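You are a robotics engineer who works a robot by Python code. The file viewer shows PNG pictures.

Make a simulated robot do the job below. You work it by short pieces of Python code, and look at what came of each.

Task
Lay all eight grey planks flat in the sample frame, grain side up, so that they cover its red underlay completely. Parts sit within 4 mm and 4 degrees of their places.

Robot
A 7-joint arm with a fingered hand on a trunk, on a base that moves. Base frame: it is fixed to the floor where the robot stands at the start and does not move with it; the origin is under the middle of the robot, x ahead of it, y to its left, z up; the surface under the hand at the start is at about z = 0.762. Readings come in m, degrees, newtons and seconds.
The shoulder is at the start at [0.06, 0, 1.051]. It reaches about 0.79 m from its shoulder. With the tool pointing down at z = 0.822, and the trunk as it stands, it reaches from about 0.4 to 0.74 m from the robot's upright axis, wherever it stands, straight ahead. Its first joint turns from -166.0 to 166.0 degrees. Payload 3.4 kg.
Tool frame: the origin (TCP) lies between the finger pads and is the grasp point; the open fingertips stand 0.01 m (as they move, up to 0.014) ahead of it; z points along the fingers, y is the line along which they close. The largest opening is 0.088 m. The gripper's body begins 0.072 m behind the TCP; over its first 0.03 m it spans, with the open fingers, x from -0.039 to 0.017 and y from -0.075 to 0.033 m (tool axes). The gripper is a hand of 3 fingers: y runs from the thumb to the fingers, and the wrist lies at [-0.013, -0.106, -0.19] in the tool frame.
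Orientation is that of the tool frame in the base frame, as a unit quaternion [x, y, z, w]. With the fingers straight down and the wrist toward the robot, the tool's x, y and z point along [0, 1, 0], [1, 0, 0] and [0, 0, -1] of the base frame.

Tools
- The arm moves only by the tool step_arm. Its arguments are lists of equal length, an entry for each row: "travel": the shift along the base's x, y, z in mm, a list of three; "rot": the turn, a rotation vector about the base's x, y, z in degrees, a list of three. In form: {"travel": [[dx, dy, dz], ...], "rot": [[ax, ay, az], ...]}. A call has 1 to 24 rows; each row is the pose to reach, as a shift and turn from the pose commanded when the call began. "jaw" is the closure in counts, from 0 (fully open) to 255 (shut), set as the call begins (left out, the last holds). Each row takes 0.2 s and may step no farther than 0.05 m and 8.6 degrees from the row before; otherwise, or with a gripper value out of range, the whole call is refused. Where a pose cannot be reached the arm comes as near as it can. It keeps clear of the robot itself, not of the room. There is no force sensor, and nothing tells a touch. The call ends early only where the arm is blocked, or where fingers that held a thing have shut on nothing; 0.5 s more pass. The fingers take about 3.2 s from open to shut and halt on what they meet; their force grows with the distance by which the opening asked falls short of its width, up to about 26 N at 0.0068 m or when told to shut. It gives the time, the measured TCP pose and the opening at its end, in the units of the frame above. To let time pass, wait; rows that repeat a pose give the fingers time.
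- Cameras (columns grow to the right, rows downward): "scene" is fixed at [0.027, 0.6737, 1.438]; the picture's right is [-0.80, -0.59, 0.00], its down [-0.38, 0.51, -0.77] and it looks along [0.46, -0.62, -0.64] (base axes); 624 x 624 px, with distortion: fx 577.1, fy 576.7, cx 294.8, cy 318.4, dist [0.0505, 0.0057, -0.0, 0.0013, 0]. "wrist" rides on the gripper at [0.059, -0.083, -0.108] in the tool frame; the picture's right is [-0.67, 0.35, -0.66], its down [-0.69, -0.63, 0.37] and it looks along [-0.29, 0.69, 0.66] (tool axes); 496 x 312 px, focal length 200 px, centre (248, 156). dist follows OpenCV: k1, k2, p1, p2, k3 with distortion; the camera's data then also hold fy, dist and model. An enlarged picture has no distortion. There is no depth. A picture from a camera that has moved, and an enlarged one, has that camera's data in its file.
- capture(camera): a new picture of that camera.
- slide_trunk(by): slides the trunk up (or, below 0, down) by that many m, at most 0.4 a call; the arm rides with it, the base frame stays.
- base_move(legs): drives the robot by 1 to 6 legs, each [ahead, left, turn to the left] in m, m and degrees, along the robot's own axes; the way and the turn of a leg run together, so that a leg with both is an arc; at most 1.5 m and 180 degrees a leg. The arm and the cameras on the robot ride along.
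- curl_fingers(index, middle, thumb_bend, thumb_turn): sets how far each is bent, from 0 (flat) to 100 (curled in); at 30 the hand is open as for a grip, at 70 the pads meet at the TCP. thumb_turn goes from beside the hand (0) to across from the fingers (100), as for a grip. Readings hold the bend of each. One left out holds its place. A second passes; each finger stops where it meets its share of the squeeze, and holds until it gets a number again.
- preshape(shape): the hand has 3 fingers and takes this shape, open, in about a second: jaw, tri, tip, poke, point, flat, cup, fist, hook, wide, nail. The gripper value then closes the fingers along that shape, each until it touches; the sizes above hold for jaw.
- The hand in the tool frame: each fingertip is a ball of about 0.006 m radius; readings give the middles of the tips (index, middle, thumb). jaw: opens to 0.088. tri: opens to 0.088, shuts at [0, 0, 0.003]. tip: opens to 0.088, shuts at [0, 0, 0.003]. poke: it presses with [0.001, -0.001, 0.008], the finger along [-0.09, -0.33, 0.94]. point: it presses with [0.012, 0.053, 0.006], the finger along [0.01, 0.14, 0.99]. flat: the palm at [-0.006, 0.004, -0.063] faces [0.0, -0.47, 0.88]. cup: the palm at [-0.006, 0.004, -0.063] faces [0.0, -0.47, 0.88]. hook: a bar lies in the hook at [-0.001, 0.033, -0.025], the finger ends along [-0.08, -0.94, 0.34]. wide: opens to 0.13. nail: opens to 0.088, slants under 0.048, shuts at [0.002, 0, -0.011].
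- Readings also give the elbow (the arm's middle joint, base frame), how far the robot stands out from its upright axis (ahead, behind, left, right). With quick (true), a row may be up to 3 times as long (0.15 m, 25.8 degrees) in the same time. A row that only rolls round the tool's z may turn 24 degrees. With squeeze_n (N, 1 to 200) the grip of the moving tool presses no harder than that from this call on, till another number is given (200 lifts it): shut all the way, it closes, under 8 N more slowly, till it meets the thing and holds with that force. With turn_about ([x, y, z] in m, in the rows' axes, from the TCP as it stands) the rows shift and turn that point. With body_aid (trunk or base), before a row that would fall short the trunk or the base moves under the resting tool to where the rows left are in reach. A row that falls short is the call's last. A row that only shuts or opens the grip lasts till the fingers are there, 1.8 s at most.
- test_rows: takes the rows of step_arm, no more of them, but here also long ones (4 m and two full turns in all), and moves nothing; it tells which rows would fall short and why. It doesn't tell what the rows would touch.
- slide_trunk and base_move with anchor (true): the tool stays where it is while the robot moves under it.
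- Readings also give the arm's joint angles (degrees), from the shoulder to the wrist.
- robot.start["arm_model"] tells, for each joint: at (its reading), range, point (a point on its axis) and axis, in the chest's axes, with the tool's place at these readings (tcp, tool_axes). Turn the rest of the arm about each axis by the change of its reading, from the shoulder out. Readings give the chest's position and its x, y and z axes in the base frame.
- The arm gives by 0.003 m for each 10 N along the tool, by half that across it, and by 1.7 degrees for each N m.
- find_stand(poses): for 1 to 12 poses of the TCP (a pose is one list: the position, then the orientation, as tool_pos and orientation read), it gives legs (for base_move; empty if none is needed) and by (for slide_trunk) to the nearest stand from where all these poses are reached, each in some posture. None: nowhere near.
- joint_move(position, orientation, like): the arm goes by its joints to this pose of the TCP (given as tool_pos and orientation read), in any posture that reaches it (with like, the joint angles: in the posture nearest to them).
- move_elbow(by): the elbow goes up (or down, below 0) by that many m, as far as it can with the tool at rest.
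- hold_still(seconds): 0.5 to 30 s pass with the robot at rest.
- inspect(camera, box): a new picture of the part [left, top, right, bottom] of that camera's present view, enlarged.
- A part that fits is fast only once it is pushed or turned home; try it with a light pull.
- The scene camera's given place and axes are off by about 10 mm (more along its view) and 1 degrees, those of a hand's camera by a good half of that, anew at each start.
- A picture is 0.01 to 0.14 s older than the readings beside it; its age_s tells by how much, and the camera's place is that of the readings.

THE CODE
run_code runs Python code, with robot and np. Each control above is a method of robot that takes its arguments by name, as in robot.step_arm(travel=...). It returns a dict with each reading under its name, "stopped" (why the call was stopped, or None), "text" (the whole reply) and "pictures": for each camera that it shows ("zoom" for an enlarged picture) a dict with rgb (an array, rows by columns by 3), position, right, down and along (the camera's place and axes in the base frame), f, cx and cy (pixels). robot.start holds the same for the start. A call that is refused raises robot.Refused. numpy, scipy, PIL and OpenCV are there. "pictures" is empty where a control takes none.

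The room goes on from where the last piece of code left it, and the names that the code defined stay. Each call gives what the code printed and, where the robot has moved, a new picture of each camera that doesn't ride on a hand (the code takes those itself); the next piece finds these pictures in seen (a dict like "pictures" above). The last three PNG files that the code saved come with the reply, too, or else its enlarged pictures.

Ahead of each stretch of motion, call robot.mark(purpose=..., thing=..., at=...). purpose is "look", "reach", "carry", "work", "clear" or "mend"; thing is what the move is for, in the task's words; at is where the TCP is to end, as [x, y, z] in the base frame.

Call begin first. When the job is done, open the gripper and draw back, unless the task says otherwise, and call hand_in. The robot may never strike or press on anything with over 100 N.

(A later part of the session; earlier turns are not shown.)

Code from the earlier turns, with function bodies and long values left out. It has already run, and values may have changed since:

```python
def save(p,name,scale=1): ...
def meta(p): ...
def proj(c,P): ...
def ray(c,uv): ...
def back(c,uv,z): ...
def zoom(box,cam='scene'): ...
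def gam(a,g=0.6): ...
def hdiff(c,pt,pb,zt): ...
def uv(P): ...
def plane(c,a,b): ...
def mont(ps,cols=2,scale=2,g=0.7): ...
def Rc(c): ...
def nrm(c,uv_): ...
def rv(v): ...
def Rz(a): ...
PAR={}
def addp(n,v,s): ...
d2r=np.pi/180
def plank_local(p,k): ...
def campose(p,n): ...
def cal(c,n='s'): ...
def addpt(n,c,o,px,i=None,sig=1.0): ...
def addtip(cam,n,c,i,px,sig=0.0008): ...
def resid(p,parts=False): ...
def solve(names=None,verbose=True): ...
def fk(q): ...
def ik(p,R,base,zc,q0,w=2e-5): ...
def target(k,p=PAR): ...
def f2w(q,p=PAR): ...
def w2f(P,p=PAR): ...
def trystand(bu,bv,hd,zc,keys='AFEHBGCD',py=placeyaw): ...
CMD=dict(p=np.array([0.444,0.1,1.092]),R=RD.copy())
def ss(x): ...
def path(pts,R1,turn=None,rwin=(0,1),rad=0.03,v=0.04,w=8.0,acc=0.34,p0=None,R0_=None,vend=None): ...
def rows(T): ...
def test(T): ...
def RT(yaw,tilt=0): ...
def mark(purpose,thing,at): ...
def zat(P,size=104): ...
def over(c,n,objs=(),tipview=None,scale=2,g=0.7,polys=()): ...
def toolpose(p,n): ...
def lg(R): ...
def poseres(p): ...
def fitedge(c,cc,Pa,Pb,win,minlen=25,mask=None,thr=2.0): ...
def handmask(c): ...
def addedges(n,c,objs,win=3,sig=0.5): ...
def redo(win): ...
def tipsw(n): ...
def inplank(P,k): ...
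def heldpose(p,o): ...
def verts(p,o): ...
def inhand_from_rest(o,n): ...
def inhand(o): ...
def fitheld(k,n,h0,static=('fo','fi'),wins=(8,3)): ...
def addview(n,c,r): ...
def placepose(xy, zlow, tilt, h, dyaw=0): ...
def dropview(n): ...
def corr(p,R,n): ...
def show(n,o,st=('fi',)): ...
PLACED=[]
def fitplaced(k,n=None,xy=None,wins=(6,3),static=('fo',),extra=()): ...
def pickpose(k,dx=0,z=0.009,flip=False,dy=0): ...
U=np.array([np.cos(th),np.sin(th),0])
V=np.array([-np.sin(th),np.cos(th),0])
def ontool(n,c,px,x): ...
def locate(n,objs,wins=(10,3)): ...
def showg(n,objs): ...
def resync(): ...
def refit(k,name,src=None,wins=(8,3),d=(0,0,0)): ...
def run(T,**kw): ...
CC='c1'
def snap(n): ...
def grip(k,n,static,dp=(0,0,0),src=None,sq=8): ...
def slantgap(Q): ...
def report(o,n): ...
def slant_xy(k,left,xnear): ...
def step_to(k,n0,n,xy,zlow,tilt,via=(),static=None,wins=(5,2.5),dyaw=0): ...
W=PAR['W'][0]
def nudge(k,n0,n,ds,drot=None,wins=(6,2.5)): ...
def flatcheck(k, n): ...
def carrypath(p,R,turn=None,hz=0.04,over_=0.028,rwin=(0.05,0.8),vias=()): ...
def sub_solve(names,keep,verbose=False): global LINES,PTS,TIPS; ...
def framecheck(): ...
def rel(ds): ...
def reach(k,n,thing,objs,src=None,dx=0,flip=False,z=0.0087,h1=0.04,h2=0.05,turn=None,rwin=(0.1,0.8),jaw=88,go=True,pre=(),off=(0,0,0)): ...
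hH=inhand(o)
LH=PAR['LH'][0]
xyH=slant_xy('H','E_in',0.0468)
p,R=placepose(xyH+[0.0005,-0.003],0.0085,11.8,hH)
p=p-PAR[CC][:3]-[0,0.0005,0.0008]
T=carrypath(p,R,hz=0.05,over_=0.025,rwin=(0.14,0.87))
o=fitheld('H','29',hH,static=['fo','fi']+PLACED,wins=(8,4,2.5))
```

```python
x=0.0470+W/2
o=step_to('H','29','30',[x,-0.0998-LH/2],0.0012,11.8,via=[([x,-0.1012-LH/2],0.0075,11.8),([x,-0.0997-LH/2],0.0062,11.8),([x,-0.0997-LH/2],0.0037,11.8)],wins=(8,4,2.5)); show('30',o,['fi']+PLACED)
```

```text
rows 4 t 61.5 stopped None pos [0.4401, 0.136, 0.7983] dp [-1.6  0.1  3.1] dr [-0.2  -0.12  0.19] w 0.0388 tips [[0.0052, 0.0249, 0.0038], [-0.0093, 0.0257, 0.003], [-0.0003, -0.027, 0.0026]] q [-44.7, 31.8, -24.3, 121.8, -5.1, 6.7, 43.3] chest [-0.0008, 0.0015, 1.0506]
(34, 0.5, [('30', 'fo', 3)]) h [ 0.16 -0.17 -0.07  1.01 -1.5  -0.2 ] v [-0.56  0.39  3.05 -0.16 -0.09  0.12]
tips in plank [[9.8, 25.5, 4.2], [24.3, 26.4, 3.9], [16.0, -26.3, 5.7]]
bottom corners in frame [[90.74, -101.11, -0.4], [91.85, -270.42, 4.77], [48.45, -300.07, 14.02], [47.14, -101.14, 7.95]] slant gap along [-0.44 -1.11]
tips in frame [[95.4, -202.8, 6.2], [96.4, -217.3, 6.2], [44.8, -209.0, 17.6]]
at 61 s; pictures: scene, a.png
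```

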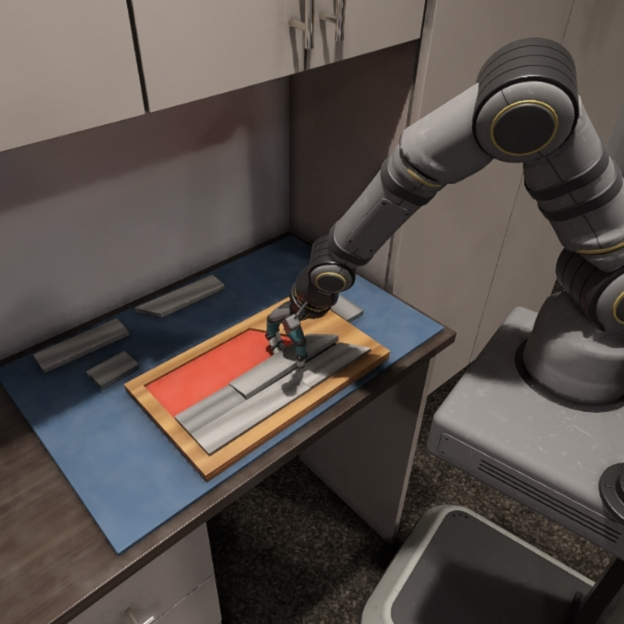

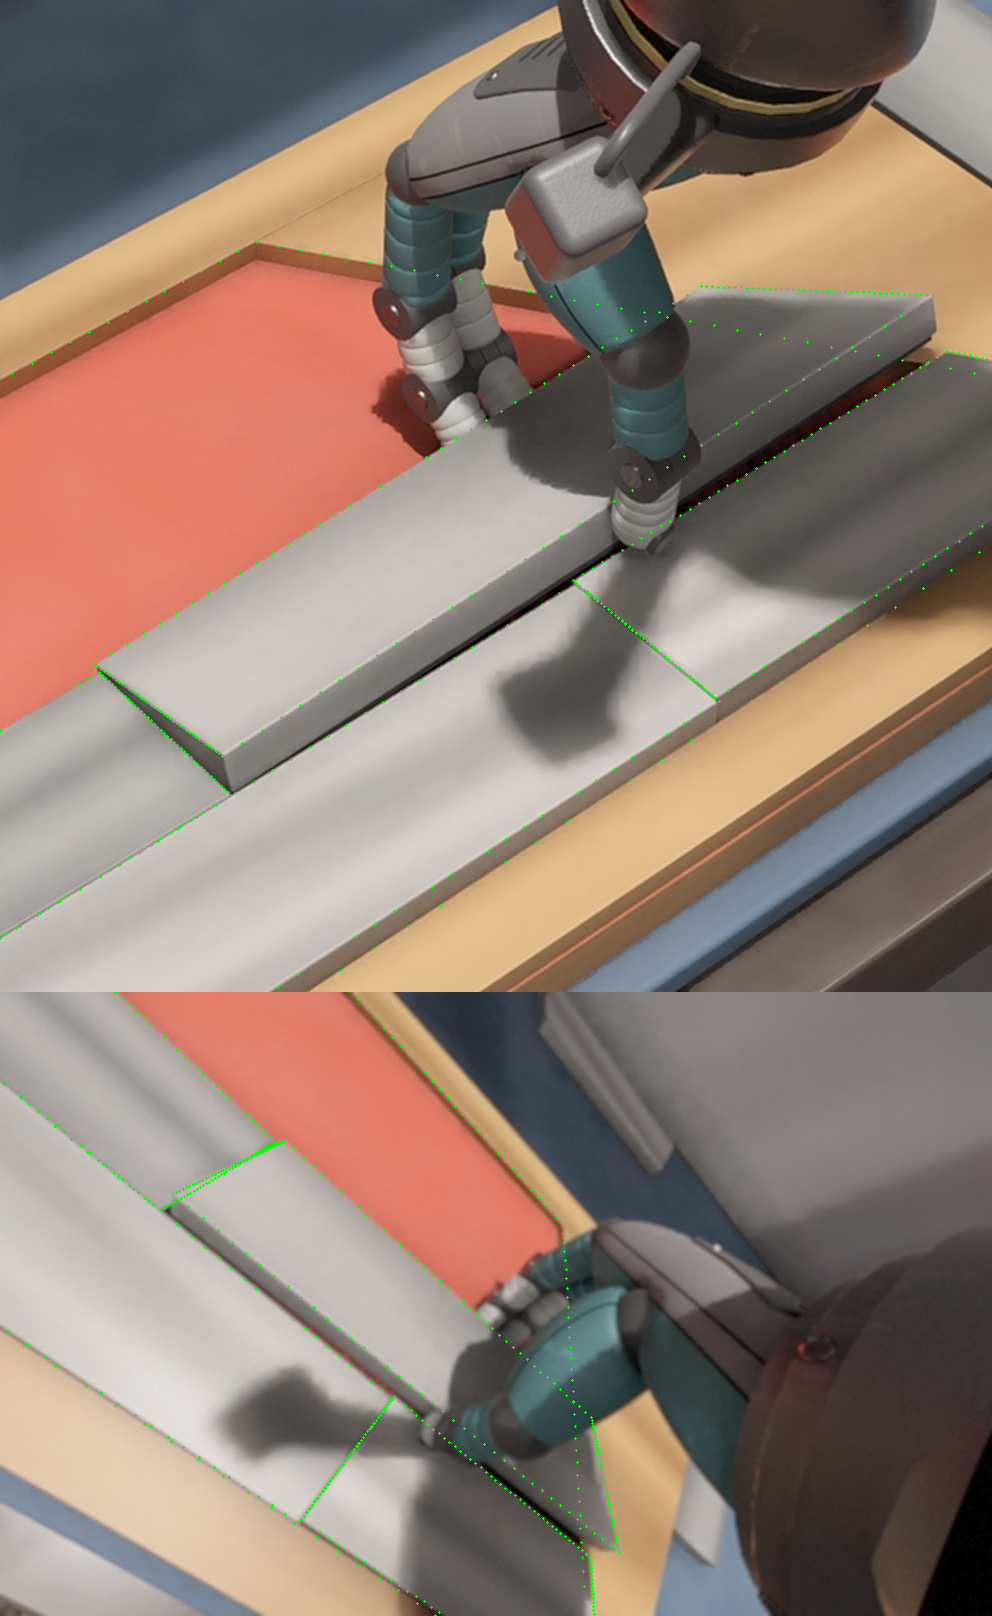

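```python
o=nudge('H','30','31',[(-0.1,1.9,0.3),(-0.2,1.9,0.3)],[(0,0,-0.1),(1.0,0,-0.2)],wins=(6,4,2.5)); show('31',o,['fi']+PLACED)
```

```text
rows 2 t 62.3 stopped None pos [0.4411, 0.1376, 0.7987] dp [-0.8 -0.2  3.2] dr [-0.2  -0.07 -0.29] w 0.0385 tips [[0.0045, 0.0251, 0.0031], [-0.0093, 0.0257, 0.003], [-0.001, -0.0273, 0.0026]] q [-44.0, 31.7, -23.6, 122.1, -4.6, 6.0, 43.4] chest [-0.0012, 0.0006, 1.0505]
(33, 0.54, [('31', 'fo', 3), ('31', 'fi', 3)]) h [-1.11 -0.19  0.46 -0.62 -0.21  0.85] v [-0.74  0.11  1.88 -0.27 -0.04 -0.13]
tips in plank [[9.8, 25.7, 5.7], [23.6, 26.2, 4.6], [15.2, -26.7, 5.8]]
bottom corners in frame [[89.49, -100.22, -0.42], [91.89, -269.57, 2.27], [48.82, -299.68, 11.58], [46.0, -100.7, 8.43]] slant gap along [ 0.38 -0.97]
tips in frame [[95.5, -202.0, 6.1], [96.0, -215.8, 5.1], [44.2, -207.9, 16.8]]
at 62 s; pictures: scene, a.png
```

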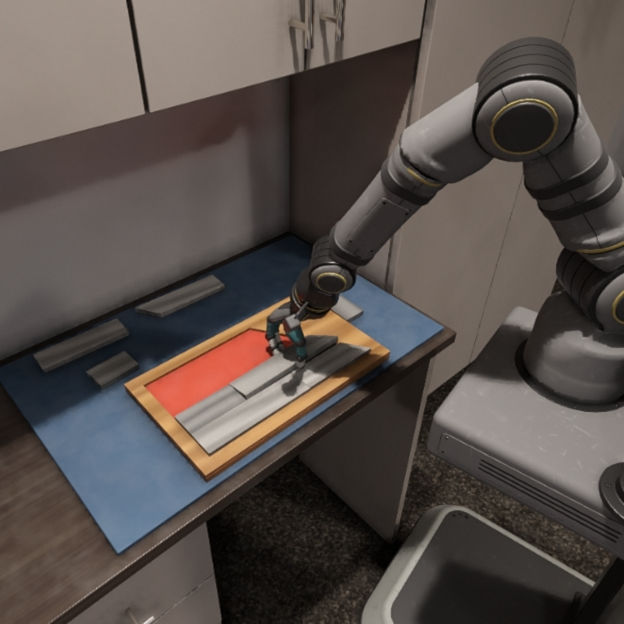

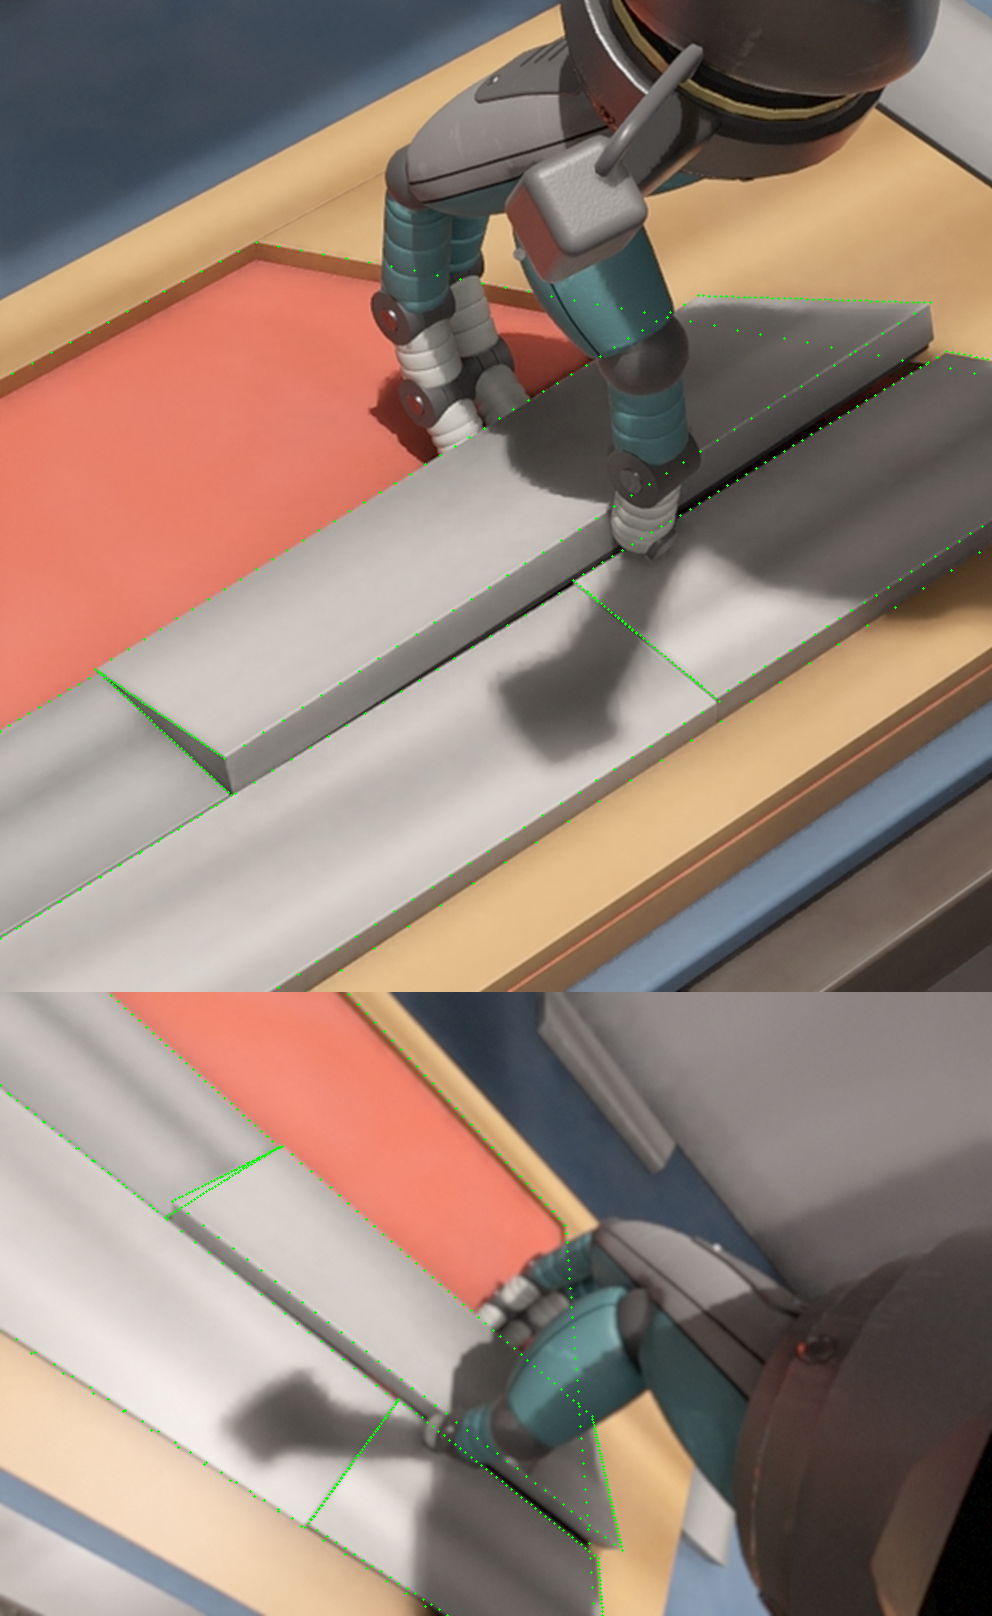

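```python
mark('clear','long slanted grey plank for the second row',CMD['p'])
r=run([(CMD['p'],CMD['R'])],jaw=106); snap('32'); c=fitplaced('H','32',[0.046+W/2,-0.1003-LH/2]); flatcheck('H','32')
save(gam(c['rgb'],0.7),'a.png',2)
```

```text
rows 1 t 64.0 stopped None pos [0.44, 0.1401, 0.7993] dp [-1.9  2.3  3.8] dr [-0.32 -0.46 -0.3 ] w 0.0524 tips [[0.0047, 0.0351, 0.0026], [-0.0091, 0.0294, 0.0028], [0.0, -0.0331, 0.0032]] q [-44.9, 31.8, -24.3, 122.4, -4.5, 5.5, 43.8] chest [-0.0013, 0.0009, 1.0507]
(14, 0.52, []) H_in [[89.78, -100.08, 10.47], [90.79, -269.46, 10.47], [46.58, -299.36, 10.47], [45.4, -100.34, 10.47]]
(28, 0.58, [('32', 'fo', 3), ('32', 'A_in', 1)]) h [-0.1  -0.09 -0.07  0.12  0.16  0.08] v [-1.45  1.13  2.19 -0.23 -0.46 -0.25]
tips in plank [[9.1, 36.3, 5.0], [22.8, 30.4, 5.0], [13.6, -30.8, 17.5]]
bottom corners in frame [[89.63, -99.86, 0.31], [91.08, -269.25, -0.03], [46.95, -299.26, -0.15], [45.25, -100.24, 0.25]] slant gap along [1.24 0.69]
tips in frame [[104.6, -200.9, 5.1], [98.8, -214.7, 5.1], [37.5, -206.0, 17.5]]
at 64 s; pictures: scene, a.png
```

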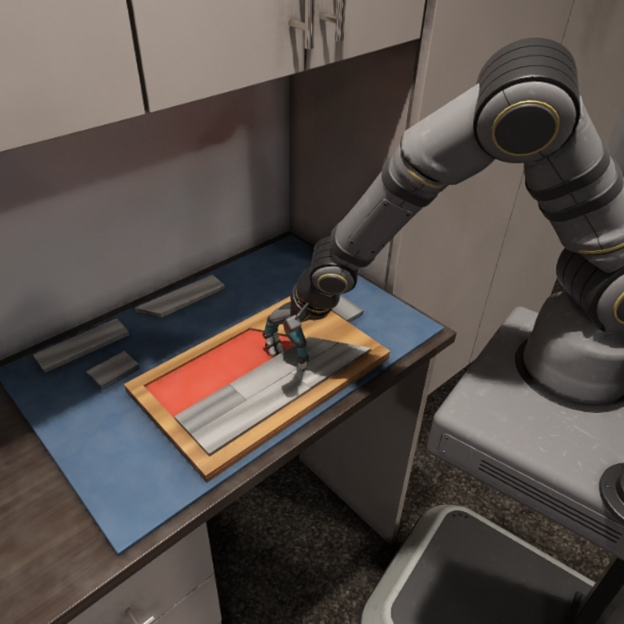

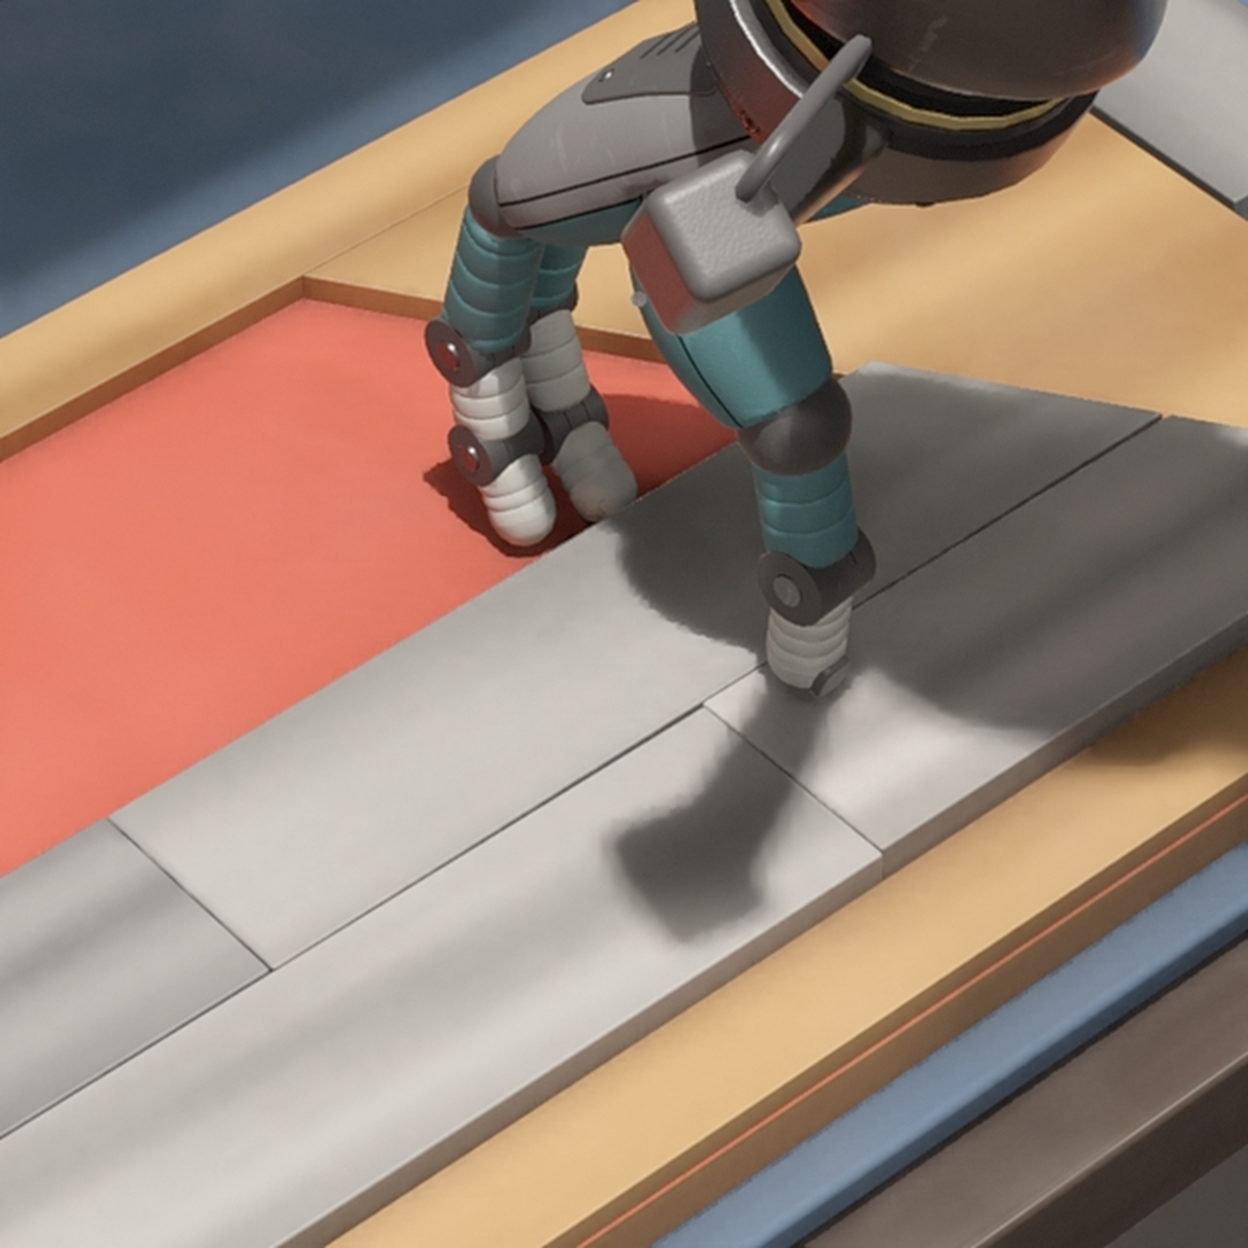

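```python
T=rel([(-2,0,2.2),(-7,0,2.6),(-11,0,2.6),(-13,0,2.6)])
mark('work','long slanted grey plank for the second row',T[-1][0])
r=run(T); snap('33'); c=fitplaced('H','33'); fitplaced('A'); fitplaced('F');fitplaced('E'); framecheck(); print((w2f(tipsw('33'))*1000).round(1),PAR['v33'])
save(gam(c['rgb'],0.7),'a.png',1.6)
```

```text
rows 4 t 65.5 stopped None pos [0.4314, 0.1409, 0.8005] dp [2.3 0.5 2.4] dr [-0.3  -0.65  0.1 ] w 0.055 tips [[0.0047, 0.0325, 0.0028], [-0.0091, 0.0351, 0.0032], [0.0, -0.0331, 0.0032]] q [-47.5, 30.4, -25.9, 124.5, -4.5, 4.9, 44.4] chest [0.0001, 0.0012, 1.0497]
(7, 0.17, []) H_in [[89.6, -100.35, 10.47], [89.32, -269.74, 10.47], [44.89, -299.31, 10.47], [45.21, -100.28, 10.47]]
(4, 0.5, []) A_in [[45.63, -1.03, 10.47], [44.81, -190.57, 10.47], [0.42, -190.37, 10.47], [1.25, -0.83, 10.47]]
(4, 0.14, []) F_in [[45.11, -190.44, 10.47], [44.86, -300.09, 10.47], [0.4, -329.62, 10.47], [0.73, -190.34, 10.47]]
(4, 0.23, []) E_in [[90.1, -0.75, 10.47], [90.13, -100.13, 10.47], [45.74, -100.14, 10.47], [45.71, -0.76, 10.47]]
frame shift [('f1', 0, 0.02), ('f1', 1, 0.02), ('f1', 3, 0.01), ('f2', 1, 0.01), ('f3', 2, -0.01), ('f3', 3, -0.1)]
[[  91.8 -200.8    6.9]
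 [  94.2 -214.5    5.1]
 [  27.3 -206.2   18.9]] [ 0.0013  0.0006  0.001  -0.0022 -0.0092  0.0009]
at 65 s; pictures: scene, a.png
```

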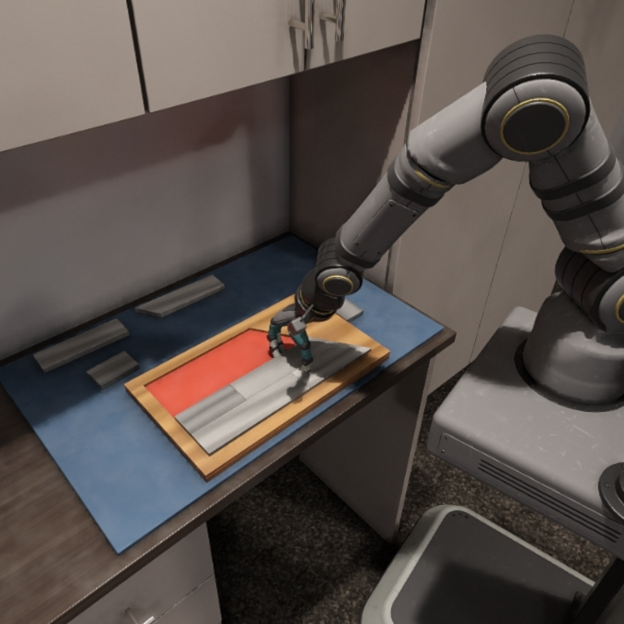

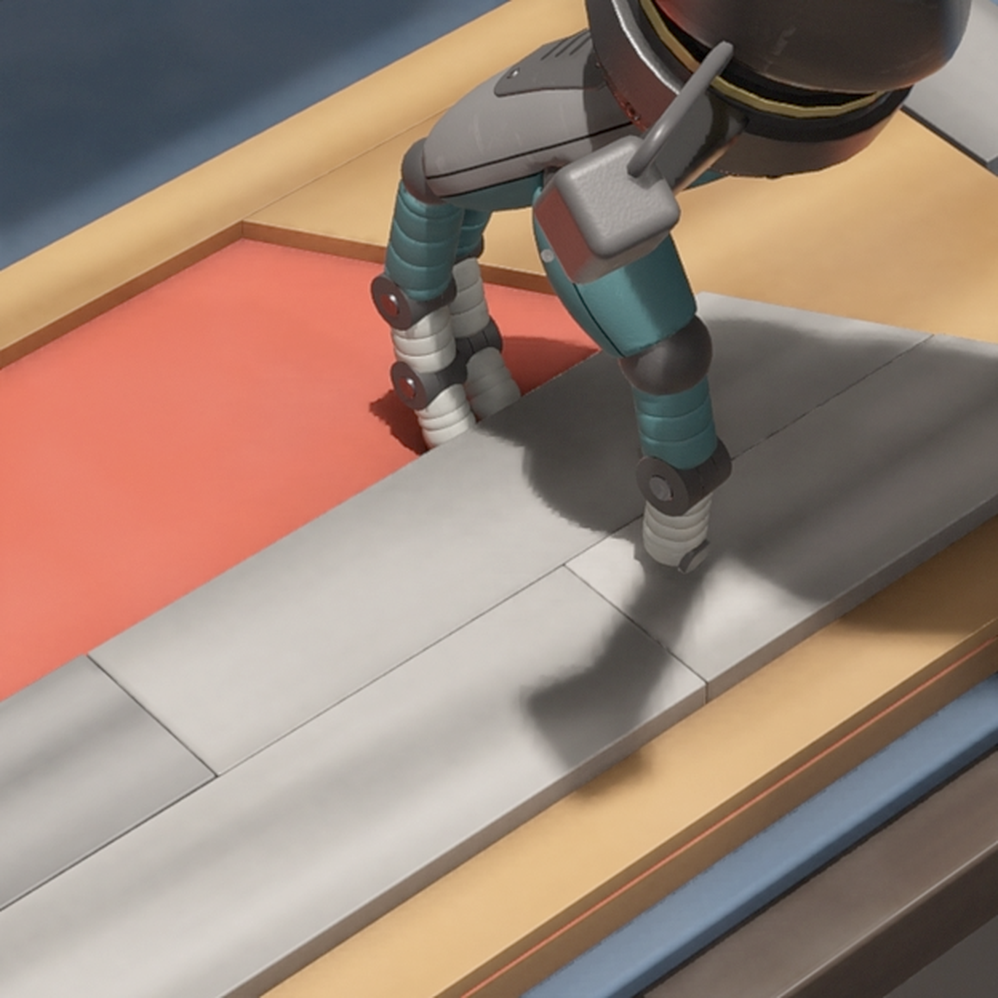

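```python
bxy=(0.005*U+0.24*V)[:2]; base=[*bxy,-6]; print(base)
hrev=lambda k:(np.array([0,-0.001,0.009]),RT(PAR['p'+k][2]-np.pi/2).T@Rz(PAR['p'+k][2]))
def sim(poses,base,zc,q,every=3):
    for i,(p_,R_) in enumerate(poses):
        q,e,pts=ik(p_,R_,base,zc,q)
        if i%every==0 or i==len(poses)-1: print('   ',q.round(0),round(e,4),'elbow',uv(pts[3]).round(2),'wrist',uv(pts[5]).round(2))
    return q
for zc in (1.05,1.11):
    print('zc',zc)
    g,R=pickpose('G',flip=True); q,e,_=ik(g+[0,0,0.05],R,[0,0,0],zc,np.array([-51.8,57,-55,117.5,14.7,37.2,96.5])); print('G pick',q.round(0),e)
    g2=Rz(-6*d2r)@(g+[0,0,0.05])+[*bxy,0]; R2=Rz(-6*d2r)@R
    p,R3=placepose(target('G'),0.001,11.5,hrev('G'))
    sim(path([p+[0,0,0.03],p],R3,p0=g2,R0_=R2),base,zc,q,5)
    for turn in (-178,182):
        g,R=pickpose('D',flip=True); q,e,_=ik(g+[0,0,0.05],R,base,zc,np.array([0,70,0,56,0,12,0.])); print('D',turn,q.round(0),e)
        p,R3=placepose(target('D'),0.005,6,hrev('D'))
        sim(path([p+[0,0,0.03],p],R3,p0=g+[0,0,0.05],R0_=R,turn=turn,rwin=(0.05,0.9)),base,zc,q,6)
```

```text
[np.float64(0.05347310685104778), np.float64(0.23402056927478923), -6]
zc 1.05
G pick [-51.  58. -57.  98.  13.  55.  99.] 6.6871586188675546e-06
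    [-50.  59. -57.  97.  13.  57. 101.] 0.0 elbow [0.22 0.42 1.17] wrist [0.48 0.35 1.02]
    [-42.  67. -57.  84.  21.  82. 122.] 0.0 elbow [0.25 0.41 1.13] wrist [0.53 0.33 1.01]
    [-25.  76. -54.  65.  34. 105. 148.] 0.0 elbow [0.3  0.35 1.09] wrist [0.58 0.27 0.98]
    [-19.  79. -52.  59.  40. 110. 157.] 0.0 elbow [0.31 0.33 1.08] wrist [0.59 0.24 0.96]
D -178 [ 5. 54. -2. 71.  1. 18.  1.] 4.188016722980424e-06
    [ 3. 52. -4. 75.  1. 16.  3.] 0.0 elbow [0.29 0.25 1.18] wrist [0.56 0.25 1.02]
    [-35.  60. -47.  81.   9.  30.  59.] 0.0 elbow [0.26 0.38 1.16] wrist [0.54 0.33 1.02]
    [-38.  73. -56.  63.  15.  71.  99.] 0.0 elbow [0.27 0.4  1.11] wrist [0.57 0.39 1.02]
    [-23.  81. -54.  38.  27. 107. 137.] 0.0 elbow [0.31 0.35 1.07] wrist [0.61 0.36 1.01]
    [-17.  81. -48.  43.  44. 113. 170.] 0.0 elbow [0.32 0.32 1.07] wrist [0.62 0.3  0.99]
    [-17.  82. -48.  42.  44. 112. 170.] 0.0 elbow [0.32 0.32 1.06] wrist [0.62 0.3  0.98]
D 182 [ 5. 54. -2. 71.  1. 18.  1.] 4.188016722980424e-06
    [ 5. 52. -1. 75.  1. 16. -0.] 0.0 elbow [0.29 0.25 1.18] wrist [0.56 0.24 1.02]
    [ 41.  61.  43.  77.  -6.  29. -56.] 0.0 elbow [0.27 0.13 1.16] wrist [0.55 0.18 1.02]
    [ 40.  74.  53.  57. -12.  68. -96.] 0.0 elbow [0.29 0.12 1.1 ] wrist [0.59 0.15 1.02]
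    [  24.   82.   52.   34.  -22.  104. -130.] 0.0 elbow [0.32 0.19 1.06] wrist [0.63 0.21 1.01]
    [  18.   81.   49.   43.  -37.  111. -159.] 0.0 elbow [0.33 0.21 1.07] wrist [0.62 0.3  0.99]
    [  18.   82.   48.   42.  -37.  111. -159.] 0.0 elbow [0.33 0.22 1.06] wrist [0.62 0.3  0.98]
zc 1.11
G pick [-47.  66. -52.  96.  16.  50. 102.] 7.402108006134195e-06
    [-47.  66. -52.  95.  17.  52. 103.] 0.0 elbow [0.24 0.43 1.2 ] wrist [0.48 0.35 1.02]
    [-39.  74. -52.  80.  24.  78. 125.] 0.0 elbow [0.27 0.41 1.16] wrist [0.53 0.33 1.01]
    [-22.  83. -49.  59.  36. 101. 151.] 0.0 elbow [0.31 0.34 1.12] wrist [0.58 0.27 0.98]
    [-15.  87. -47.  52.  41. 106. 161.] 0.0 elbow [0.32 0.31 1.1 ] wrist [0.59 0.24 0.96]
D -178 [ 5. 63. -2. 68.  1. 12.  1.] 3.496688964182677e-06
    [ 3. 61. -4. 72.  2. 10.  3.] 0.0 elbow [0.31 0.25 1.21] wrist [0.56 0.25 1.02]
    [-36.  71. -48.  78.  18.  26.  58.] 0.0 elbow [0.27 0.39 1.17] wrist [0.54 0.33 1.02]
    [-37.  83. -58.  59.  22.  69. 101.] 0.0 elbow [0.28 0.4  1.12] wrist [0.57 0.39 1.02]
    [-20.  91. -55.  30.  33. 105. 140.] 0.0 elbow [0.31 0.33 1.09] wrist [0.61 0.36 1.01]
    [-14.  91. -52.  34.  52. 111. 172.] 0.0 elbow [0.32 0.31 1.08] wrist [0.62 0.3  0.99]
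    [-14.  94. -57.  32.  57. 112. 172.] 0.0 elbow [0.32 0.31 1.07] wrist [0.62 0.3  0.98]
D 182 [ 5. 63. -2. 68.  1. 12.  1.] 3.496688964182677e-06
    [ 6. 61. -1. 72.  1. 10.  0.] 0.0 elbow [0.31 0.25 1.21] wrist [0.56 0.24 1.02]
    [ 41.  71.  45.  74. -15.  25. -55.] 0.0 elbow [0.29 0.12 1.17] wrist [0.55 0.18 1.02]
    [ 40.  84.  56.  53. -20.  66. -97.] 0.0 elbow [0.3  0.12 1.12] wrist [0.59 0.15 1.02]
    [  20.   93.   55.   23.  -28.  104. -134.] 0.0 elbow [0.32 0.21 1.08] wrist [0.63 0.21 1.01]
    [  14.   91.   49.   34.  -41.  109. -162.] 0.0 elbow [0.33 0.23 1.08] wrist [0.62 0.3  0.99]
    [  14.   92.   48.   32.  -41.  109. -163.] 0.0 elbow [0.33 0.24 1.08] wrist [0.62 0.3  0.98]
at 65 s; pictures: none, as the robot has not moved
```

```python
g,R=pickpose('G',flip=True,z=0.0140); qG=PAR['pG']; ny=Rz(qG[2])@[0,1,0]
g=g+ny*(0.010-0.0335)-U*0.001
pre=rel([(7,0,2)]); p0=pre[-1][0]
T=pre+path([p0+[0,0,0.035],g+[0,0,0.045],g],R,rwin=(0.08,0.82),rad=0.03,vend=0.2,p0=p0)
T+=[(g-ny*d,R) for d in (0.003,0.009,0.015,0.018)]
tr=test(T); print(len(T))
if 'every row' in tr['text'] and len(T)<=24:
    mark('reach','short slanted grey plank for the third row',T[-1][0])
    r=run(T,jaw=98); snap('34')
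    c=zat(verts(PAR,'G')[:4].mean(0)); showg('34',['G','fo'])
```

```text
22 every row is in reach
fingertips at the last pose, as now bent (base frame): [[0.462, -0.122, 0.786], [0.448, -0.121, 0.785], [0.471, -0.057, 0.786]]
22
rows 22 t 70.6 stopped None pos [0.4656, -0.0873, 0.7906] dp [1.4 1.8 3.8] dr [ 0.67 -0.19  0.03] w 0.0546 tips [[0.0047, 0.0325, 0.0028], [-0.0083, 0.0327, 0.0032], [0.0003, -0.0356, 0.0018]] q [-43.7, 61.3, -52.9, 100.2, 14.0, 46.5, 96.8] chest [-0.0014, 0.0008, 1.0498]
at 71 s; pictures: scene, a.png
```

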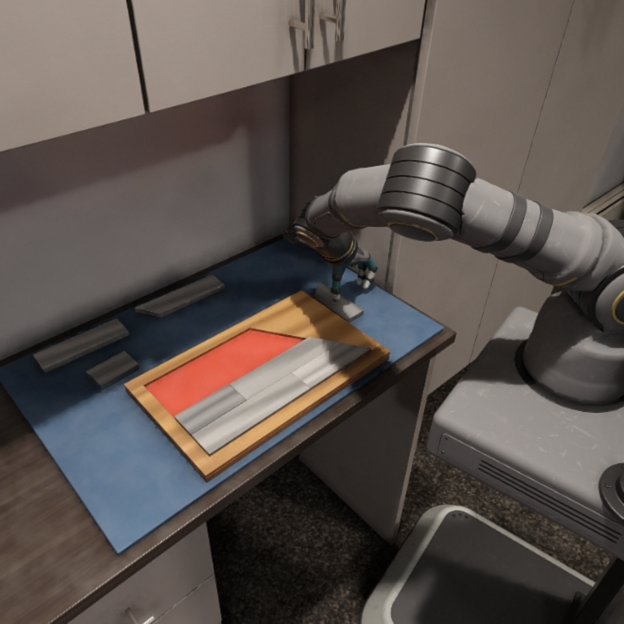

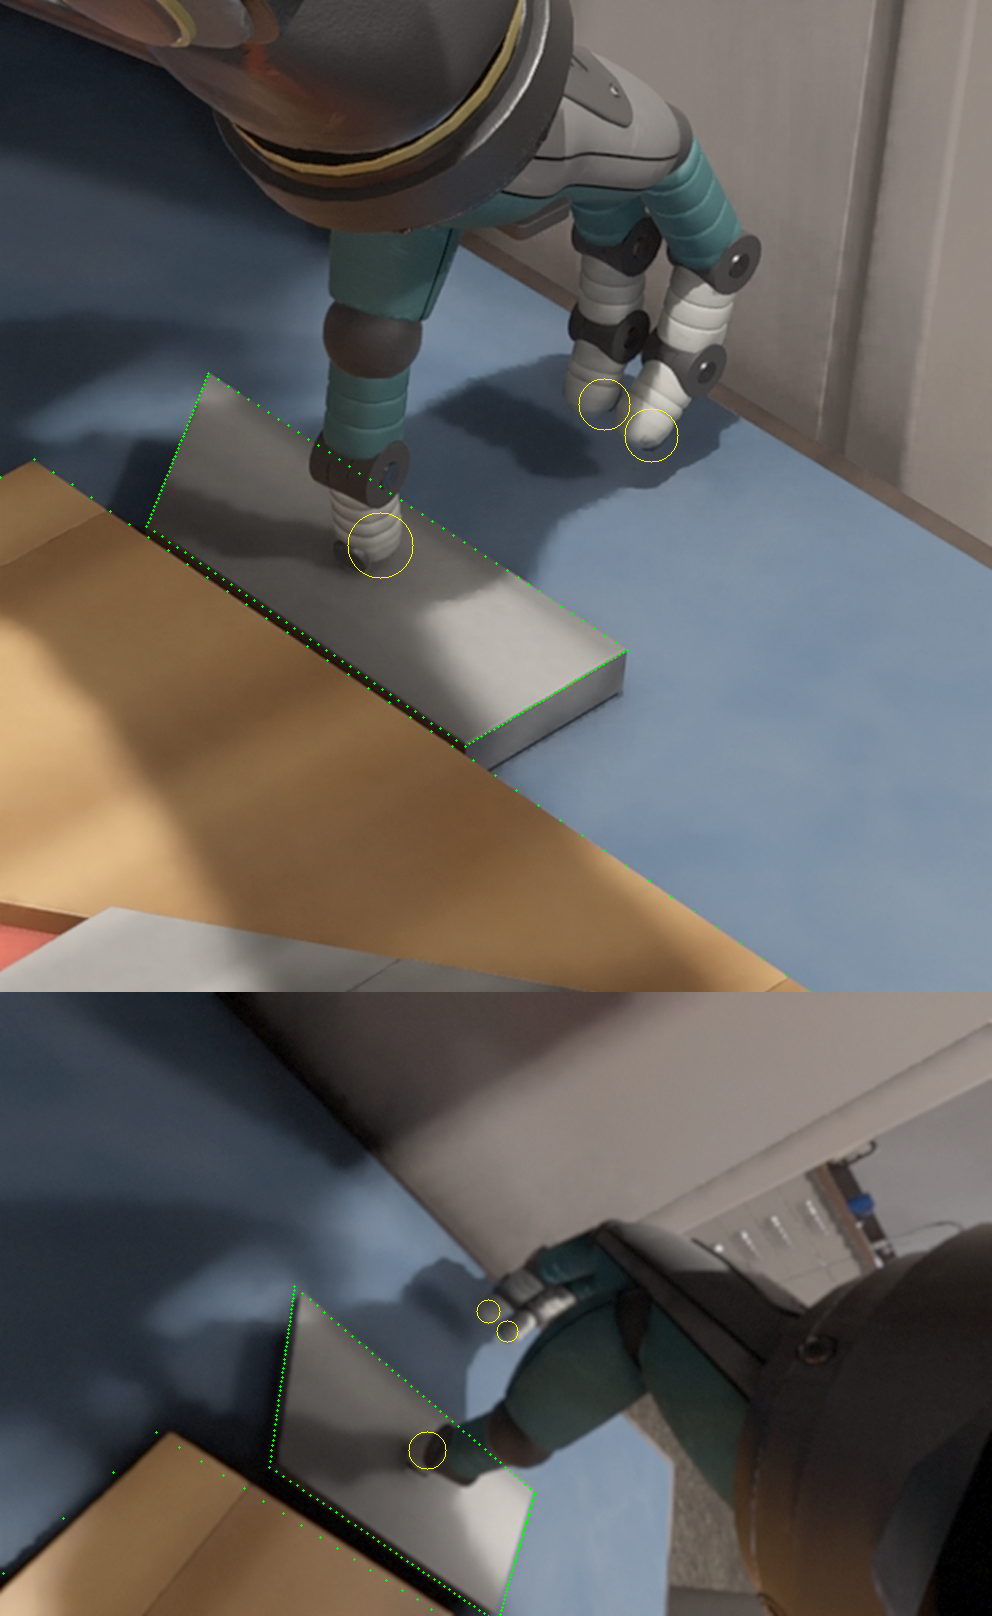

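```python
locate('34',['G','fo'],wins=(14,5,3)); print(inplank(tipsw('34'),'G')); refit('G','G2')
def simpush(y0,ang,dist,mu):
    Q=plank_local(PAR,'G')[:,:2]*1000; com=np.array([0.35,-1.05]); c2=29.5**2
    n=np.array([1,2/3]);n/=np.linalg.norm(n); rb=5.6
    x0=(Q[1]@n+rb-n[1]*y0)/n[0]; b=np.array([x0,y0]); b0=b.copy(); pos=com.copy(); a=0; d=-np.array([np.cos(ang*d2r),np.sin(ang*d2r)]); R2=lambda a:Rz(a)[:2,:2]
    for i in range(int(dist*10)):
        N=R2(a)@n; r_=b-N*rb-pos; rp=np.array([-r_[1],r_[0]]); M=np.eye(2)+np.outer(rp,rp)/c2; f=np.linalg.solve(M,d*0.1); t_=np.array([-N[1],N[0]])
        if abs(f@t_)>mu*-(f@N): f=-N+mu*np.sign(f@t_)*t_; f*=(d@N*0.1)/(N@M@f)
        pos=pos+f; a+=rp@f/c2; b=b+d*0.1
    Qn=(Q-com)@R2(a).T+pos; mid=(np.array([0,22.2])-com)@R2(a).T+pos
    return b0.round(1),(pos-com).round(1),round(a/d2r,1),'gaps sq/mid',round(29.9-Qn[0,1],1),round(29.9-mid[1],1),'ball local',((b-pos)@R2(a)+com).round(1)
for ang,dist in ((24,42),(28,42),(33,40)):
    for mu in (0.2,0.8): print(ang,dist,mu,simpush(17,ang,dist,mu))
```

```text
(8, 0.61, [('34', 'G', 0), ('34', 'G', 0)]) v [-0.35  2.13  3.23  0.67 -0.12  0.13]
[[  4.  -72.4  15.1]
 [ -9.  -72.7  14.7]
 [ -0.6  -4.4  16.8]]
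(4, 0.42, []) [ 0.1303 -0.3175  0.0052]
24 42 0.2 (array([47.4, 17. ]), array([-39. , -14.4]), np.float64(-4.4), 'gaps sq/mid', np.float64(18.1), np.float64(22.2), 'ball local', array([46.8, 18. ]))
24 42 0.8 (array([47.4, 17. ]), array([-39.3, -14.1]), np.float64(-4.0), 'gaps sq/mid', np.float64(18.1), np.float64(21.8), 'ball local', array([47.2, 17.3]))
28 42 0.2 (array([47.4, 17. ]), array([-38.7, -14.1]), np.float64(-7.5), 'gaps sq/mid', np.float64(15.1), np.float64(22.0), 'ball local', array([47. , 17.7]))
28 42 0.8 (array([47.4, 17. ]), array([-38.7, -14.1]), np.float64(-7.5), 'gaps sq/mid', np.float64(15.1), np.float64(21.9), 'ball local', array([47. , 17.6]))
33 40 0.2 (array([47.4, 17. ]), array([-35.7, -13.5]), np.float64(-11.0), 'gaps sq/mid', np.float64(11.6), np.float64(21.5), 'ball local', array([46.8, 17.9]))
33 40 0.8 (array([47.4, 17. ]), array([-35.7, -13.5]), np.float64(-11.0), 'gaps sq/mid', np.float64(11.6), np.float64(21.5), 'ball local', array([46.8, 17.9]))
at 71 s; pictures: 527_zoom.png
```

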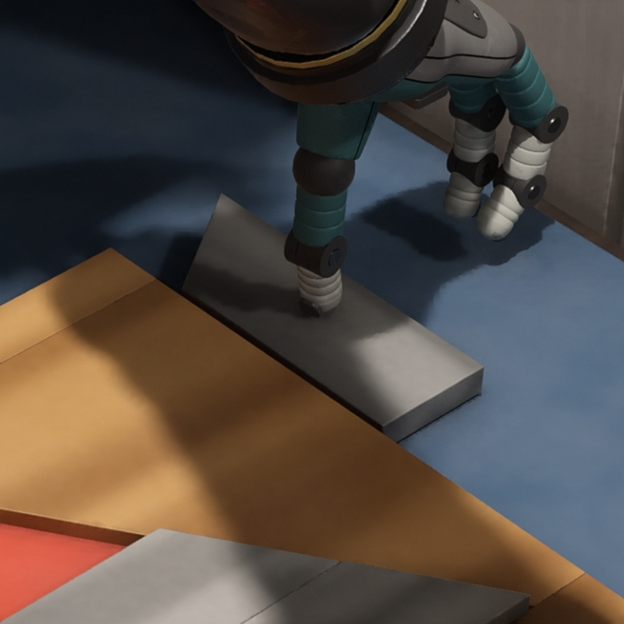

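```python
R=CMD['R'].copy()
def thumb_at(x,y,z): return np.array([qG[0],qG[1],PAR['zm'][0]])+Rz(qG[2])@[x/1000,y/1000-0.0340,z/1000]-PAR[CC][:3]-[0.0004,0.0002,0.0011]
a=25*d2r; s_=thumb_at(54,17.6,10.3); c_=thumb_at(47.6,17,10.3); e_=thumb_at(47.6-44*np.cos(a),17-44*np.sin(a),10.3)
T=path([CMD['p']+[0,0,0.014],s_+[0,0,0.019],s_],R,rad=0.007,v=0.02,acc=0.5,vend=0.4)
T+=path([c_,e_],R,rad=0.003,v=0.011,acc=0.5,p0=s_)
print(len(T)); mark('mend','short slanted grey plank for the third row',e_)
r=run(T); snap('35')
d=Rz(qG[2])@[-0.039,-0.014,0]; d[2]=-5*d2r
addp('pG2',PAR['pG']+d,[.02,.02,.2]); showg('35',['G2','fo'])
```

```text
14
rows 14 t 73.8 stopped None pos [0.4739, -0.0833, 0.7819] dp [1.2 1.3 0.9] dr [0.02 0.23 0.03] w 0.0527 tips [[0.0047, 0.0325, 0.0028], [-0.0083, 0.0327, 0.0032], [0.0, -0.0334, 0.0013]] q [-43.0, 63.7, -51.9, 97.1, 14.0, 47.7, 98.4] chest [-0.0009, 0.0003, 1.0497]
at 74 s; pictures: scene, a.png
```

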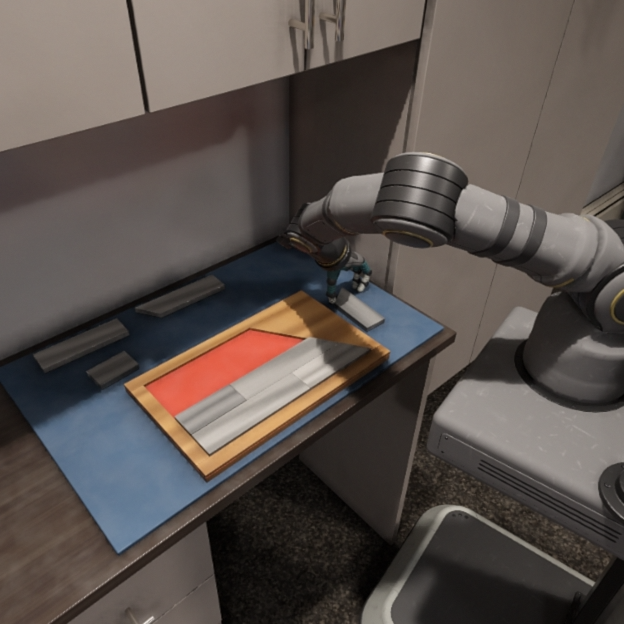

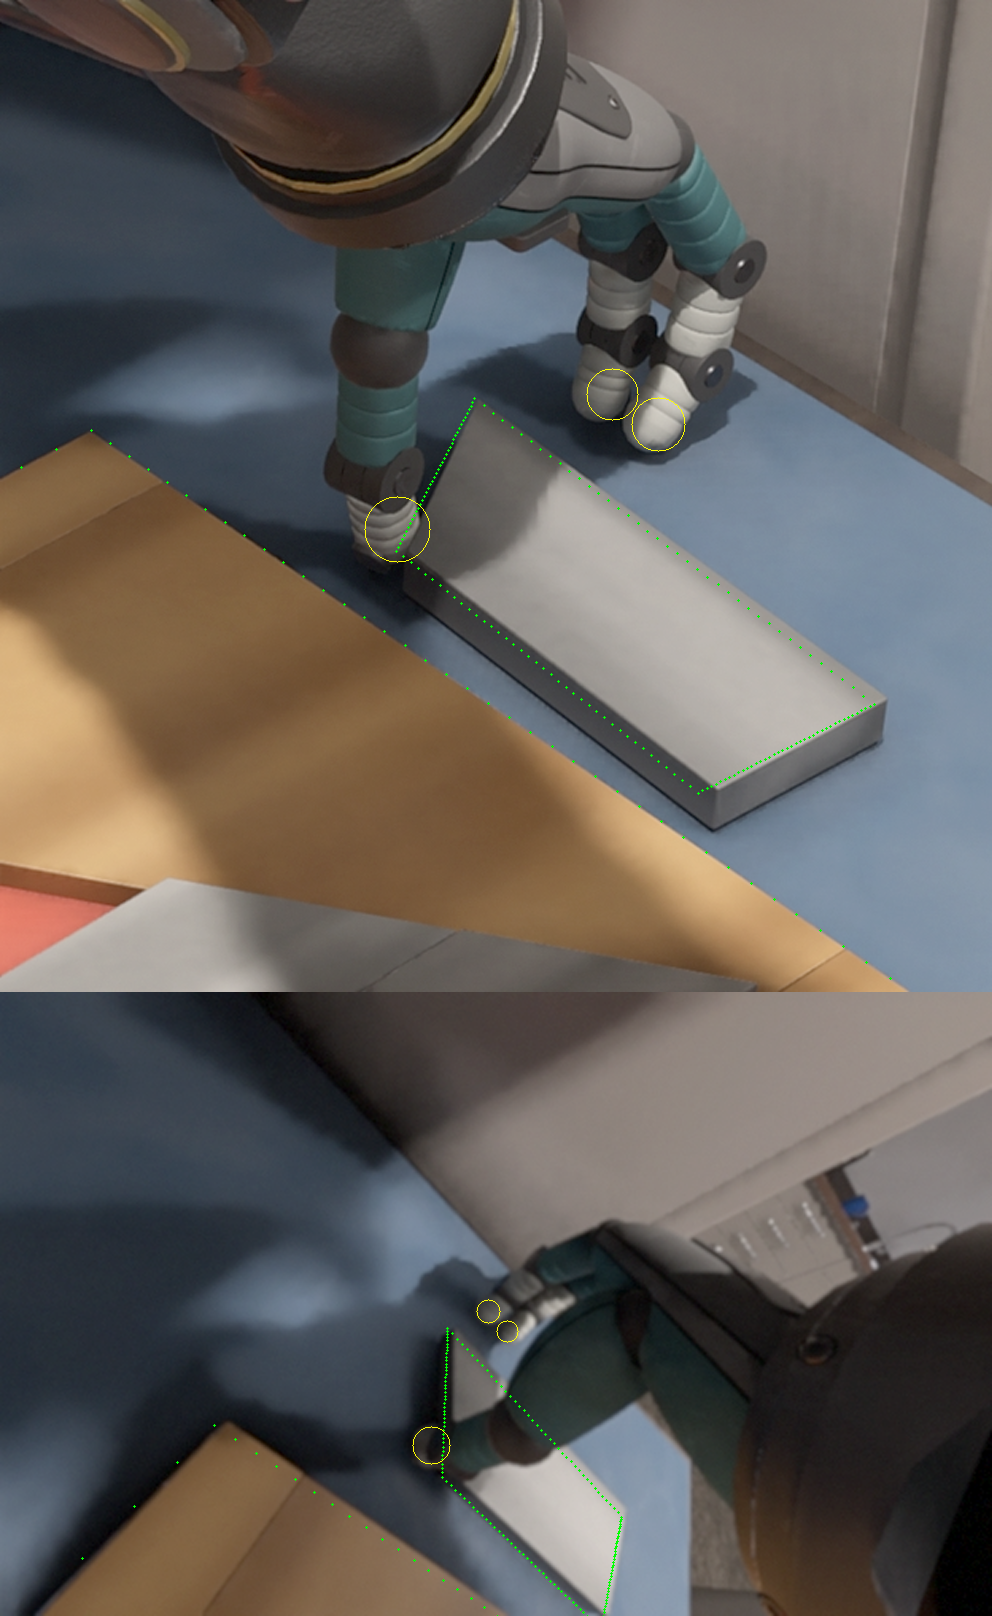

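```python
PAR['pG2']=PAR['pG2']+np.r_[(Rz(qG[2])@[-0.001,-0.002,0])[:2],0.01]
refit('G','G2',src='G2',wins=(10,4,3)); print(uv(verts(PAR,'G2')[:4]))
g,R=pickpose('G2',flip=True,z=0.0078); g=g-[0.0007,0.001,0]; q2=PAR['pG2']
T=path([g+Rz(q2[2])@[0.049,0,0.004],g+Rz(q2[2])@[0.004,0,0.004],g],R,rwin=(0,0.5),rad=0.008,v=0.02,acc=0.5,vend=0.35)
mark('reach','short slanted grey plank for the third row',g)
r=run(T); snap('36'); refit('G','G3',src='G2',wins=(4,3)); locate('36',['G3','fo'],wins=(12,5,3)); print(inplank(tipsw('36'),'G3').tolist(),'TCP',inplank(toolpose(PAR,'36')[0],'G3')); showg('36',['G3'])
```

```text
(4, 0.41, []) [-42.4733  -7.3726  -3.6916]
[[0.3828 0.0584 0.7833]
 [0.4719 0.0522 0.7833]
 [0.4983 0.0058 0.7833]
 [0.3797 0.0141 0.7833]]
rows 6 t 75.5 stopped None pos [0.4302, -0.0555, 0.7826] dp [-0.4  1.6  2. ] dr [-0.11  0.02  0.14] w 0.0527 tips [[0.0047, 0.0325, 0.0028], [-0.0083, 0.0327, 0.0032], [0.0, -0.0334, 0.0013]] q [-51.5, 60.4, -52.8, 106.6, 15.0, 47.8, 104.0] chest [-0.0009, 0.0004, 1.0497]
(3, 0.31, []) [-42.6228  -7.4453  -3.5635]
(8, 0.35, []) v [ 1.1   1.99  0.71 -0.05  0.02 -0.05]
[[5.9, -31.8, 6.8], [-7.1, -32.0, 6.4], [1.3, 34.1, 8.1]] TCP [1.2 0.7 9.5]
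at 75 s; pictures: scene, a.png
```

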